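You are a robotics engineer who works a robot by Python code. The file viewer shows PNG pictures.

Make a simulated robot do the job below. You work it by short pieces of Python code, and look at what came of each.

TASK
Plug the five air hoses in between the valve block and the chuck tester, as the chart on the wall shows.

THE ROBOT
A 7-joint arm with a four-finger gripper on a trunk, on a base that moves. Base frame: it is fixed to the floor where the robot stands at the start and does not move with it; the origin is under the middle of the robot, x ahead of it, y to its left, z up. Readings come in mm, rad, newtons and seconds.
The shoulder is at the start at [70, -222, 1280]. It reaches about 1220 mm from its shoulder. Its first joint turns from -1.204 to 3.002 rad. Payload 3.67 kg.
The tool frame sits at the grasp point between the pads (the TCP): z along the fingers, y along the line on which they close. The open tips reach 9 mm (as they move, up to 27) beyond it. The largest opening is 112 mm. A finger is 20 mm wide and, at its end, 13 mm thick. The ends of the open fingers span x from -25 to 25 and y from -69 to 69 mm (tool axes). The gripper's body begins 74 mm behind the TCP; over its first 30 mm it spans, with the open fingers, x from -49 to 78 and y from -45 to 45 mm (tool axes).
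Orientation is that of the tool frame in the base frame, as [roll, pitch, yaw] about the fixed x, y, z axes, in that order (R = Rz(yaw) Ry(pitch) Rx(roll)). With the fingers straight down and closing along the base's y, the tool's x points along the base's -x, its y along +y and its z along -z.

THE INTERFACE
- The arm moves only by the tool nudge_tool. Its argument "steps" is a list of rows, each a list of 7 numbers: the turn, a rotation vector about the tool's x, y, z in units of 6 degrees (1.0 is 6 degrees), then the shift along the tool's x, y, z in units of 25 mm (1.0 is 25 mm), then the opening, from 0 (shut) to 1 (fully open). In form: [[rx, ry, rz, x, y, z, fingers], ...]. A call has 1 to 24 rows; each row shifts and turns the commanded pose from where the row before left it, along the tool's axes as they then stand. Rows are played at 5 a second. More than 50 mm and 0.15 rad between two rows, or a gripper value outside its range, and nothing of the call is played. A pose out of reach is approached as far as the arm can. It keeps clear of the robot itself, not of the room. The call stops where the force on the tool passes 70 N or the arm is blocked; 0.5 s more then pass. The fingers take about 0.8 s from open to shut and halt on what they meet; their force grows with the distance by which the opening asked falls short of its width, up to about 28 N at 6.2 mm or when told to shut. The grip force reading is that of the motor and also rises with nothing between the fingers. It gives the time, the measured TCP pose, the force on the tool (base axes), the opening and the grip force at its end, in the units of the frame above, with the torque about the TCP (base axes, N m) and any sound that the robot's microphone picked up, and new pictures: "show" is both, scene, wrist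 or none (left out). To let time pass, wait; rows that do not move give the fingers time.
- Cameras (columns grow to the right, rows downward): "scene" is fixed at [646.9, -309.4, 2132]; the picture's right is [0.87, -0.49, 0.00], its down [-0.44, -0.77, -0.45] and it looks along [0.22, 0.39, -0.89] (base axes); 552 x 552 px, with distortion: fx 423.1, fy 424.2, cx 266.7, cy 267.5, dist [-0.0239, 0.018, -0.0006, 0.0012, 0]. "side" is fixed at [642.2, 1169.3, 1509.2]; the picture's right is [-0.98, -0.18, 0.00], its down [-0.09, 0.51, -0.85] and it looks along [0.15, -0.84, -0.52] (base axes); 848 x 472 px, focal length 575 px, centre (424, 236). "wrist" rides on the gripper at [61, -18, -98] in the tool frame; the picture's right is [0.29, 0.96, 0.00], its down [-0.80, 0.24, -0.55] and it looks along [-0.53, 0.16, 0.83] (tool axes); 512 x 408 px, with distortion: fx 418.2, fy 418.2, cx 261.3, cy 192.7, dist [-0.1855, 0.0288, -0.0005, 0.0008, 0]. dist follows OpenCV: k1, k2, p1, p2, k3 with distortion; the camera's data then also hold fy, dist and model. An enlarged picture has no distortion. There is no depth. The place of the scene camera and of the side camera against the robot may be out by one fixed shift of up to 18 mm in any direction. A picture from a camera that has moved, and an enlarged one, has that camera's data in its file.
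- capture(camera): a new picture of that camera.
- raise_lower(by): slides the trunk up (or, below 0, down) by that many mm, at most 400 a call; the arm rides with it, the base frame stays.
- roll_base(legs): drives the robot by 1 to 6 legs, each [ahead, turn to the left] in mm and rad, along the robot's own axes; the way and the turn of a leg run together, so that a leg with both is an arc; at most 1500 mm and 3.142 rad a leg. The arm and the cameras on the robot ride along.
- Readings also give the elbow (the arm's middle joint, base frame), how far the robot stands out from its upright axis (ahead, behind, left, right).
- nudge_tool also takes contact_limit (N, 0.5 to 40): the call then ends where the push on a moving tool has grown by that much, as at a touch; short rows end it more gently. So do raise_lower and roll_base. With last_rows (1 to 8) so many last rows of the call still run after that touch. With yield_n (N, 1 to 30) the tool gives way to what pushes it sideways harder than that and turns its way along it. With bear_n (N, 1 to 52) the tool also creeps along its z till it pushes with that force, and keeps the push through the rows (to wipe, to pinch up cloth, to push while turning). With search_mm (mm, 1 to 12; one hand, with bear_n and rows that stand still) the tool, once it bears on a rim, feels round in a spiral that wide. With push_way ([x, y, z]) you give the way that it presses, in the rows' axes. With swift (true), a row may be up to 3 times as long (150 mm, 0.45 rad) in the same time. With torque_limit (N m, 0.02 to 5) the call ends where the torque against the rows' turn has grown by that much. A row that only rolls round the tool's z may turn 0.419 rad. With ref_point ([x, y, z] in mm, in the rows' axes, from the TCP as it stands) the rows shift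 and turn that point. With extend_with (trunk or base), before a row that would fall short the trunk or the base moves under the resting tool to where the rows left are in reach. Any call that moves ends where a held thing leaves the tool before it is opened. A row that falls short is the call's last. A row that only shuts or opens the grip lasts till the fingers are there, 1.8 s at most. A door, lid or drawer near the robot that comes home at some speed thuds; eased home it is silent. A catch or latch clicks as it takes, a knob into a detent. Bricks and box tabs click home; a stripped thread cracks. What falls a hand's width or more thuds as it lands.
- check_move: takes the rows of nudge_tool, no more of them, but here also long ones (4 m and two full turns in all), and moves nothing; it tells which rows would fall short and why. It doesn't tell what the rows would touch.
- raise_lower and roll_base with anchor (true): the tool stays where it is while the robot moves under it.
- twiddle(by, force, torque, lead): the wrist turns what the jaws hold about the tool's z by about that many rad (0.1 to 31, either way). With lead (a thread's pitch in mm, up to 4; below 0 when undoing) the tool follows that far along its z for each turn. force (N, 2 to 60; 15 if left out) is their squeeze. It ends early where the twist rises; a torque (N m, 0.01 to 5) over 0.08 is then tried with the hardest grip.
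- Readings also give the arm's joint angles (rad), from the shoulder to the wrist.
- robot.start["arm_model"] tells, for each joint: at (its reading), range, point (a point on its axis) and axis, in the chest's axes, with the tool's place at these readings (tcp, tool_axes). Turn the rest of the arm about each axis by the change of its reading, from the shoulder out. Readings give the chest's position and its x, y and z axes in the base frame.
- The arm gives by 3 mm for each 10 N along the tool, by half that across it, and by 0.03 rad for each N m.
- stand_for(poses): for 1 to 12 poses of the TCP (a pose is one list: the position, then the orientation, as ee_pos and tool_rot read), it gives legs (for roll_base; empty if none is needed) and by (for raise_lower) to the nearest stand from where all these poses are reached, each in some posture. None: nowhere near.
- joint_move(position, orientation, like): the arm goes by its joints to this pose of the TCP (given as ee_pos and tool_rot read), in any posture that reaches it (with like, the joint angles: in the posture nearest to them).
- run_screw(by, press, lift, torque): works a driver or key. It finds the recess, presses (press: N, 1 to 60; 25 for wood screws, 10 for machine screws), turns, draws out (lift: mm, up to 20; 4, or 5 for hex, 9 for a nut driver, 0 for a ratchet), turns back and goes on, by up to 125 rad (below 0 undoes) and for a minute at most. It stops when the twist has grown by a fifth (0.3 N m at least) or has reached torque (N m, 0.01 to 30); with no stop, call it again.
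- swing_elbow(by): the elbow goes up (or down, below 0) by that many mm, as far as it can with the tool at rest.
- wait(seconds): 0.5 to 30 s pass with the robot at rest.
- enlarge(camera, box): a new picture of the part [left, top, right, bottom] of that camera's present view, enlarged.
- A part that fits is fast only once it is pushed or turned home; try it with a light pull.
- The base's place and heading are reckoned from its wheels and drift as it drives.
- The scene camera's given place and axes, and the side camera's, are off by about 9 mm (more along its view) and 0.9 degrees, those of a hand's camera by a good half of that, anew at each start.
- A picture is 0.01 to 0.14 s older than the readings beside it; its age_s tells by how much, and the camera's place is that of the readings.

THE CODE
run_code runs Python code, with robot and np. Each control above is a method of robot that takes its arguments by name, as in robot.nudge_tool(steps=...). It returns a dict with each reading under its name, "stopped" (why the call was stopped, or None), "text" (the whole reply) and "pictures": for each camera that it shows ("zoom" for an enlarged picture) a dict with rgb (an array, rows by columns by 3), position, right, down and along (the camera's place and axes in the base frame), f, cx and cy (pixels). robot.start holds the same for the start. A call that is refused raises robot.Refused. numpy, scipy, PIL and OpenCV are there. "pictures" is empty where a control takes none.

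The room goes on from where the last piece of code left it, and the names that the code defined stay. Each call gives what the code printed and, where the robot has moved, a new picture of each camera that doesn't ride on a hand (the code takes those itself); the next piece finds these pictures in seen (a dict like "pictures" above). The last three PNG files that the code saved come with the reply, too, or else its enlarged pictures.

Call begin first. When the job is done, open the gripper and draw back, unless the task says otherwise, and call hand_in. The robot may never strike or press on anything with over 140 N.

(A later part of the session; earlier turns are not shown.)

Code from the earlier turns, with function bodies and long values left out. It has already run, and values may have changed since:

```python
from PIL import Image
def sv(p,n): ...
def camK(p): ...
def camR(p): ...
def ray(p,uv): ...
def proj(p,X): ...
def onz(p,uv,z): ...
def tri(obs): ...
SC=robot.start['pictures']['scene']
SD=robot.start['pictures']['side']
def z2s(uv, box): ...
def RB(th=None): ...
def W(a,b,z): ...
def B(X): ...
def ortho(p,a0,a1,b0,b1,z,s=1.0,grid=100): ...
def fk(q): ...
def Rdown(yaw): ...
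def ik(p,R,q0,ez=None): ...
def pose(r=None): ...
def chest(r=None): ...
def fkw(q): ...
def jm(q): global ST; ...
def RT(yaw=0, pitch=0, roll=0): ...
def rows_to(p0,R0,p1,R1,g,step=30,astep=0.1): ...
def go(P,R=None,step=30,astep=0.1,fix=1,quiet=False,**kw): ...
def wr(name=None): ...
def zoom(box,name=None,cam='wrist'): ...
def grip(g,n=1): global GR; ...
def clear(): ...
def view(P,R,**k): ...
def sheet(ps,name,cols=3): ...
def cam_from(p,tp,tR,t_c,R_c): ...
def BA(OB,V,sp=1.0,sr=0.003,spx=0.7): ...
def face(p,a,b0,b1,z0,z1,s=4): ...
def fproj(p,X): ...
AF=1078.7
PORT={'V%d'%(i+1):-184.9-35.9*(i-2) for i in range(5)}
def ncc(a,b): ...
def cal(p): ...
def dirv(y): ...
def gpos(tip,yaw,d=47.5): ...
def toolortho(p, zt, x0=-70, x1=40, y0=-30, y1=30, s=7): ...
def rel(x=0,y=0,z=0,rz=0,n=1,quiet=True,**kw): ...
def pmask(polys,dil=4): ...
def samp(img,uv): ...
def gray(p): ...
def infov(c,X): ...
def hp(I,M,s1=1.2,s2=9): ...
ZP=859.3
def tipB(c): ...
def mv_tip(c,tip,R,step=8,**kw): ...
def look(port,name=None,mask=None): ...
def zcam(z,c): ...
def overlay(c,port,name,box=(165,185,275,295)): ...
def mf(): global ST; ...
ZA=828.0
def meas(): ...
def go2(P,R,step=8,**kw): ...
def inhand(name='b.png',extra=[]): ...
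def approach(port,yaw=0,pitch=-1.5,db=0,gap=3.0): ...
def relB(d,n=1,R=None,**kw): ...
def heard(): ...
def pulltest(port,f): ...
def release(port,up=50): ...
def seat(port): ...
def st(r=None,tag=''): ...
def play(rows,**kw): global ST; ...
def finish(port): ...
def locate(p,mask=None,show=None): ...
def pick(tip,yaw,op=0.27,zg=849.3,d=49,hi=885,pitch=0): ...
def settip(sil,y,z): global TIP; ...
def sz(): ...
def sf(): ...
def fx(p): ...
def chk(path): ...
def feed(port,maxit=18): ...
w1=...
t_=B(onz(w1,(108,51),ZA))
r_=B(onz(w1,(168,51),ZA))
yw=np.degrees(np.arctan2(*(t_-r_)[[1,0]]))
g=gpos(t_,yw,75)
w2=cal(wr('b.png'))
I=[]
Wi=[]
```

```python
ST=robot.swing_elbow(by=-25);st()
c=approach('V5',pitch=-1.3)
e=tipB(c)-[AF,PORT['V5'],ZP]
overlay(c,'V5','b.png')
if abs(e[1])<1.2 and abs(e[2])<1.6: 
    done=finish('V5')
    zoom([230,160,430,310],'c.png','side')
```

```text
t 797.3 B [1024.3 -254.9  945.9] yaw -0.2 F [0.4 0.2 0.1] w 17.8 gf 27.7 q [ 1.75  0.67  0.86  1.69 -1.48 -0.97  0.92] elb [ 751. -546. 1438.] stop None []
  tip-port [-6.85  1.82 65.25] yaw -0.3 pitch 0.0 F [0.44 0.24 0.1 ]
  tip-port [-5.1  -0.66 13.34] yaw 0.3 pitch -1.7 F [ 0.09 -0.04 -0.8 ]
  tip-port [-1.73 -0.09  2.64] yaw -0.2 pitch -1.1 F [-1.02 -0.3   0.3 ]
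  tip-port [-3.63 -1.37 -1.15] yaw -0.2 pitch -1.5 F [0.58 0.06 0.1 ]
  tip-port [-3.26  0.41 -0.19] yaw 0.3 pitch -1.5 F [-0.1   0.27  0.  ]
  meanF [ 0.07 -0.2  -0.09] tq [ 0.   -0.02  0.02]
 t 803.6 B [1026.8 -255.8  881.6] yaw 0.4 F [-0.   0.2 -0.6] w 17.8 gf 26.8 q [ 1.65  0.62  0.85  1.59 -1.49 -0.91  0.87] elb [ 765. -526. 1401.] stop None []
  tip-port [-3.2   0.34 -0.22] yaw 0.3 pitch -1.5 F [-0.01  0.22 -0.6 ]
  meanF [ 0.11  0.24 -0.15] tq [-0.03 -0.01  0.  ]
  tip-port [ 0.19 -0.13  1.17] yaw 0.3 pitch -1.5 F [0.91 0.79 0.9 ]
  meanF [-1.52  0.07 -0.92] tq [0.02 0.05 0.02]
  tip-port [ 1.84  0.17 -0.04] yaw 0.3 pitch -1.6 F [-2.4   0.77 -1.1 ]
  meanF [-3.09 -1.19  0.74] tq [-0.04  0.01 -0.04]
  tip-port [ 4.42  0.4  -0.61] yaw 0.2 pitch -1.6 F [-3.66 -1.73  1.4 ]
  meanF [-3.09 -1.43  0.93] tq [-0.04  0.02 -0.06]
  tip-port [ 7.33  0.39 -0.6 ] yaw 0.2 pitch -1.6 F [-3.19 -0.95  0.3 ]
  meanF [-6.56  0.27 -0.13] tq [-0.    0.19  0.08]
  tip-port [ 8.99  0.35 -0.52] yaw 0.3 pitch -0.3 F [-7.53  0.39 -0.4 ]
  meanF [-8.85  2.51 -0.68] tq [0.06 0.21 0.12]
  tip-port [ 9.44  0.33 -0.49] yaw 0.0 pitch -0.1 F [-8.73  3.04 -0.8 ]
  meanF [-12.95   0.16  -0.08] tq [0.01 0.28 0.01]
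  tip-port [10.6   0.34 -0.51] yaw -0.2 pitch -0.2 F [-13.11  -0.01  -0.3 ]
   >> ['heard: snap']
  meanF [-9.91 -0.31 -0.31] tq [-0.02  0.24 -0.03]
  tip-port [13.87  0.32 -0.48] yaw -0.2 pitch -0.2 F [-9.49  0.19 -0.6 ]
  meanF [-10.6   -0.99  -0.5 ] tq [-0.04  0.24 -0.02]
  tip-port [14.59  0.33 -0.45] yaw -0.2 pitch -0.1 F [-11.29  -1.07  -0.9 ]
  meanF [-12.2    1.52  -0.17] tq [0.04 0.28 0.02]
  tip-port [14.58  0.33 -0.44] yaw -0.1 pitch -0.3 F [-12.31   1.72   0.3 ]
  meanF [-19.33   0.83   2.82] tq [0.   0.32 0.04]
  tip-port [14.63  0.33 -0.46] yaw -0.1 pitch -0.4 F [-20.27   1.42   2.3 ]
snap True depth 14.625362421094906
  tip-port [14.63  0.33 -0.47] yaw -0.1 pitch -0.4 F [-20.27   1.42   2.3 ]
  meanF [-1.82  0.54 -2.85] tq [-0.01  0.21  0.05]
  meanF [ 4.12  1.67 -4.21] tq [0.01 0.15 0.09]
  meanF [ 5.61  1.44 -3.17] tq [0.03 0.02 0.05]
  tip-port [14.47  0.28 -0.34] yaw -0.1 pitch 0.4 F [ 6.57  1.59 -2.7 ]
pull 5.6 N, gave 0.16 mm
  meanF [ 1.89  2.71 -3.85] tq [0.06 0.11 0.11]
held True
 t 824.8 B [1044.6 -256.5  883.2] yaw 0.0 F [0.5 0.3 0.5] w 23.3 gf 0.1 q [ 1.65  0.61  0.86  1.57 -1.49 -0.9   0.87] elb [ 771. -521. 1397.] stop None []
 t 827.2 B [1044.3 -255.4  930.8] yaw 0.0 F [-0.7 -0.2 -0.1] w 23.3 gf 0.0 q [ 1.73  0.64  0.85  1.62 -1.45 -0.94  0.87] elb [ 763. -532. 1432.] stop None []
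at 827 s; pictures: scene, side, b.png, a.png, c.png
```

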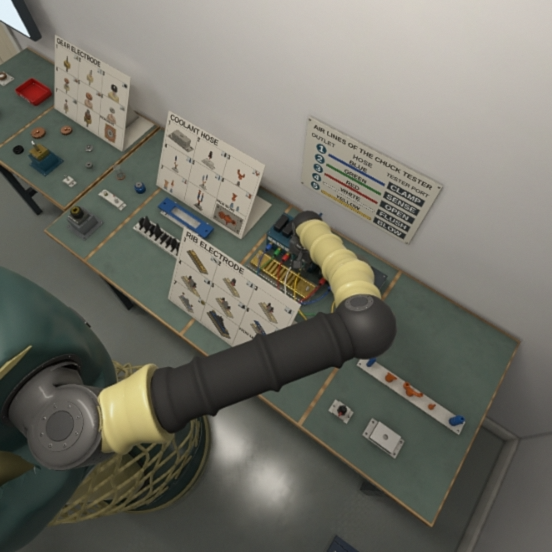

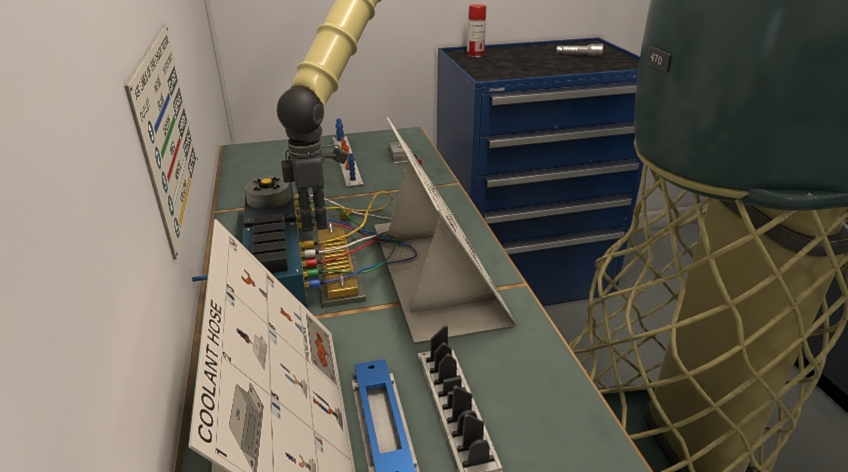

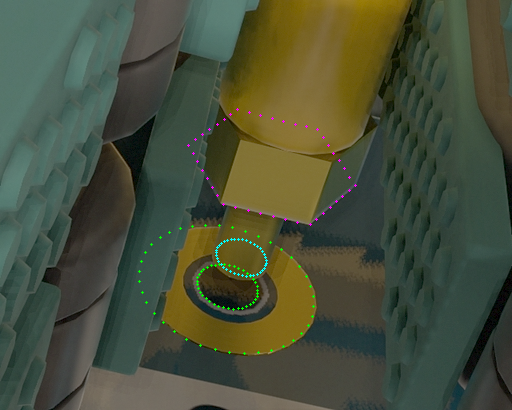

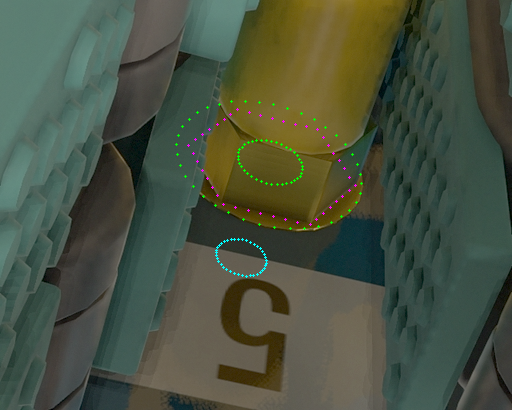

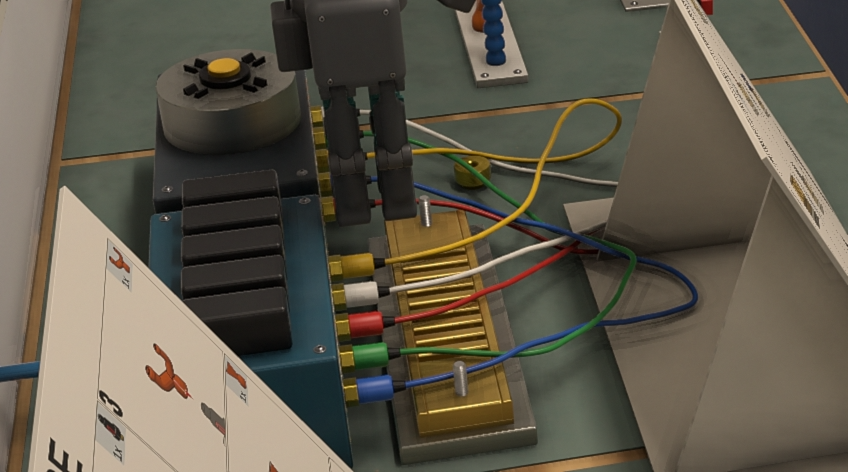

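```python
go((1040,-257,1030),RT(0),fix=0,quiet=True);grip(1.0)
go((1100,-200,1060),RT(0,-10),fix=0,quiet=True);wa=cal(wr())
go((1100,-420,1060),RT(0,-10),fix=0,quiet=True);wb=cal(wr())
sheet([ortho(wa,1000,1110,-285,-85,859.3,4,0),ortho(wb,1000,1110,-508,-308,859.3,4,0)],'a.png',2)
go((1020,-480,1150),RT(0),fix=0,quiet=True)
go((760,-600,1260),RT(0),fix=0)
ST=robot.wait(seconds=3)
ch=fx(robot.enlarge(camera='scene',box=[295,110,455,250])['pictures']['zoom'])
Image.fromarray(face(ch,1285,-520,0,930,1230,1.6)).save('b.png')
s1=robot.capture(camera='scene')['pictures']['scene'];s2=robot.capture(camera='side')['pictures']['side']
d=lambda a,b:np.clip(np.abs(np.asarray(a['rgb']).astype(int)-np.asarray(b['rgb']).astype(int))*3,0,255).astype('uint8')
Image.fromarray(np.hstack([d(s1,SC)[:472],d(s2,SD)])).save('c.png')
```

```text
t 829.4 B [1039.3 -259.2 1028.3] yaw 0.1 F [-0.1  0.   0.2] w 111.7 gf 0.1 q [ 1.85  0.69  0.89  1.71 -1.41 -1.05  0.87] elb [ 736. -556. 1481.] stop None []
 t 838.3 B [ 764.2 -601.8 1260. ] yaw -0.0 F [ 0.6 -0.8 -0.2] w 111.7 gf 0.1 q [ 2.47  1.67  0.94  2.08 -1.51 -1.84  0.41] elb [ 325. -753. 1355.] stop None []
at 841 s; pictures: scene, side, a.png, b.png, c.png
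```

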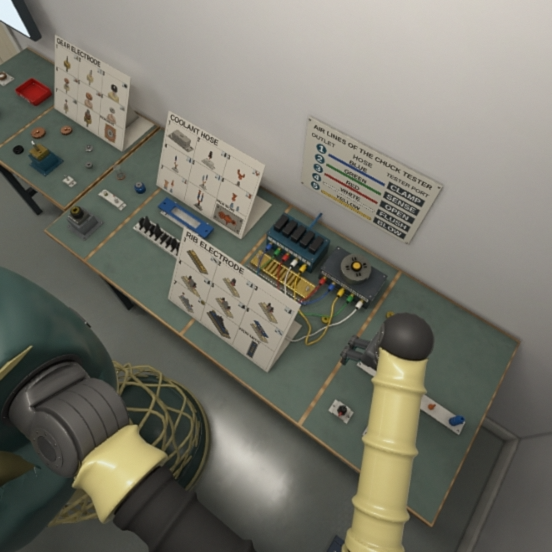

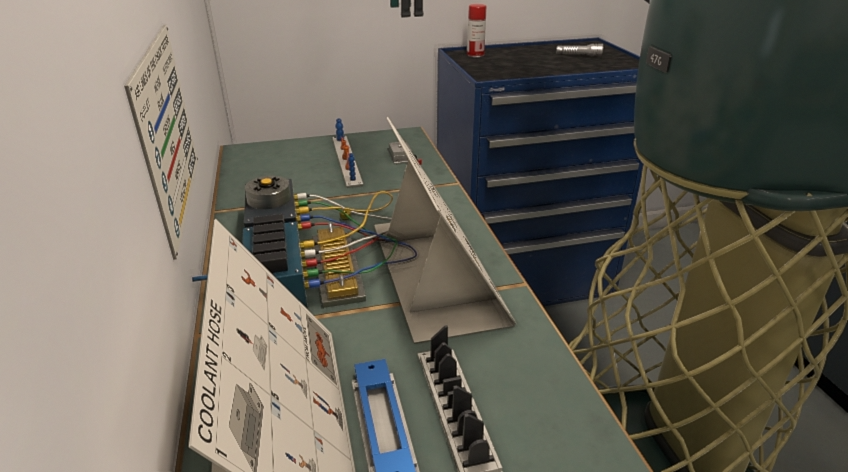

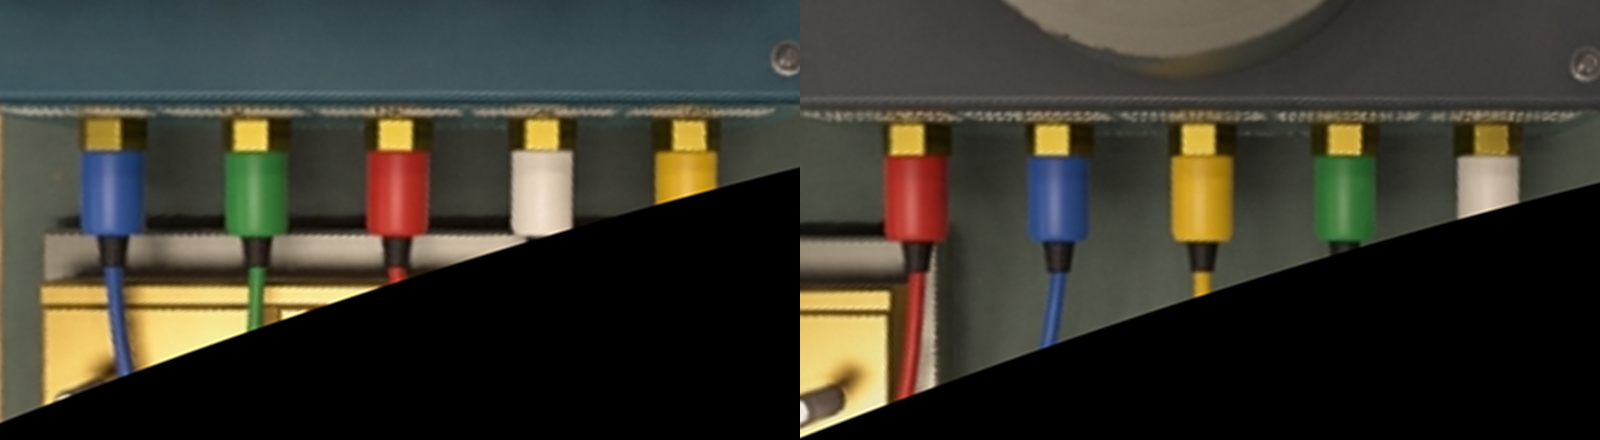

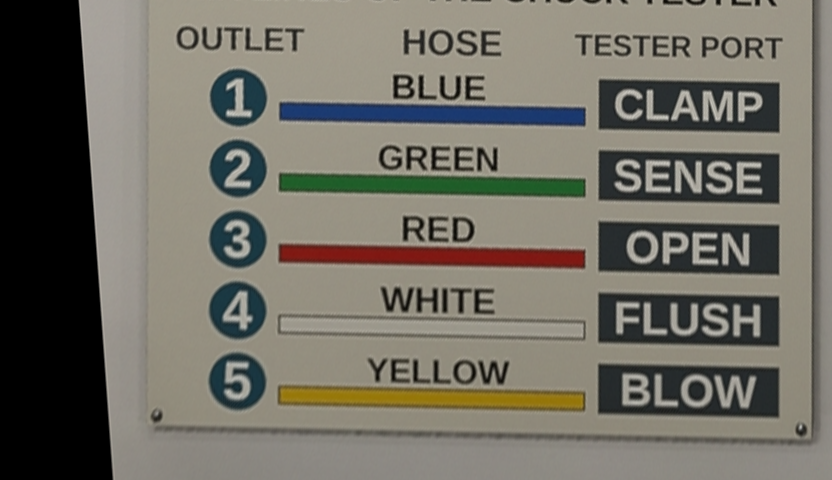

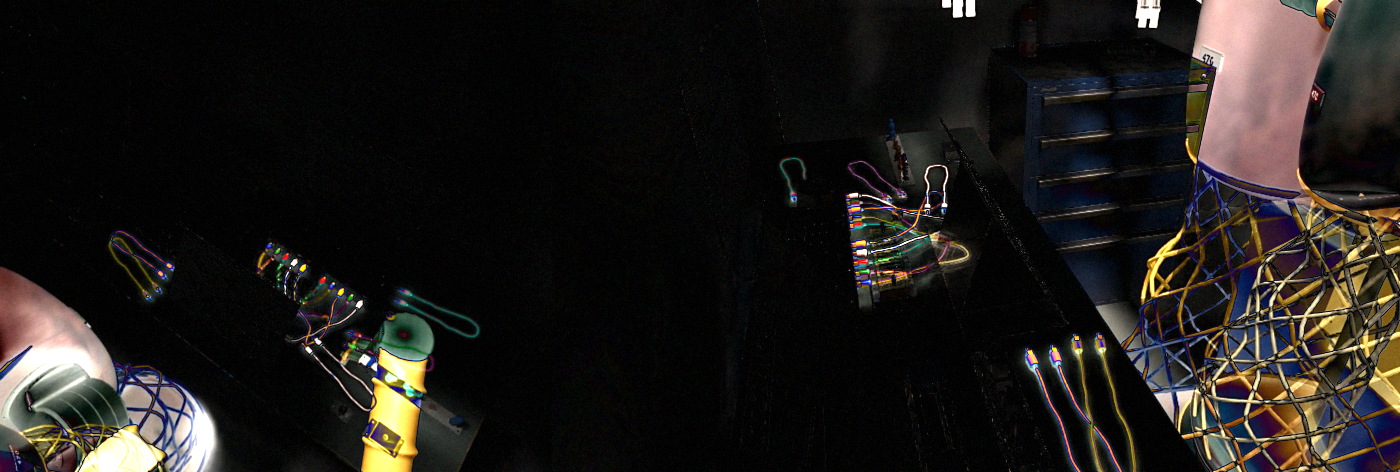

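Request:
hand_in()

```text
Handed in.
```

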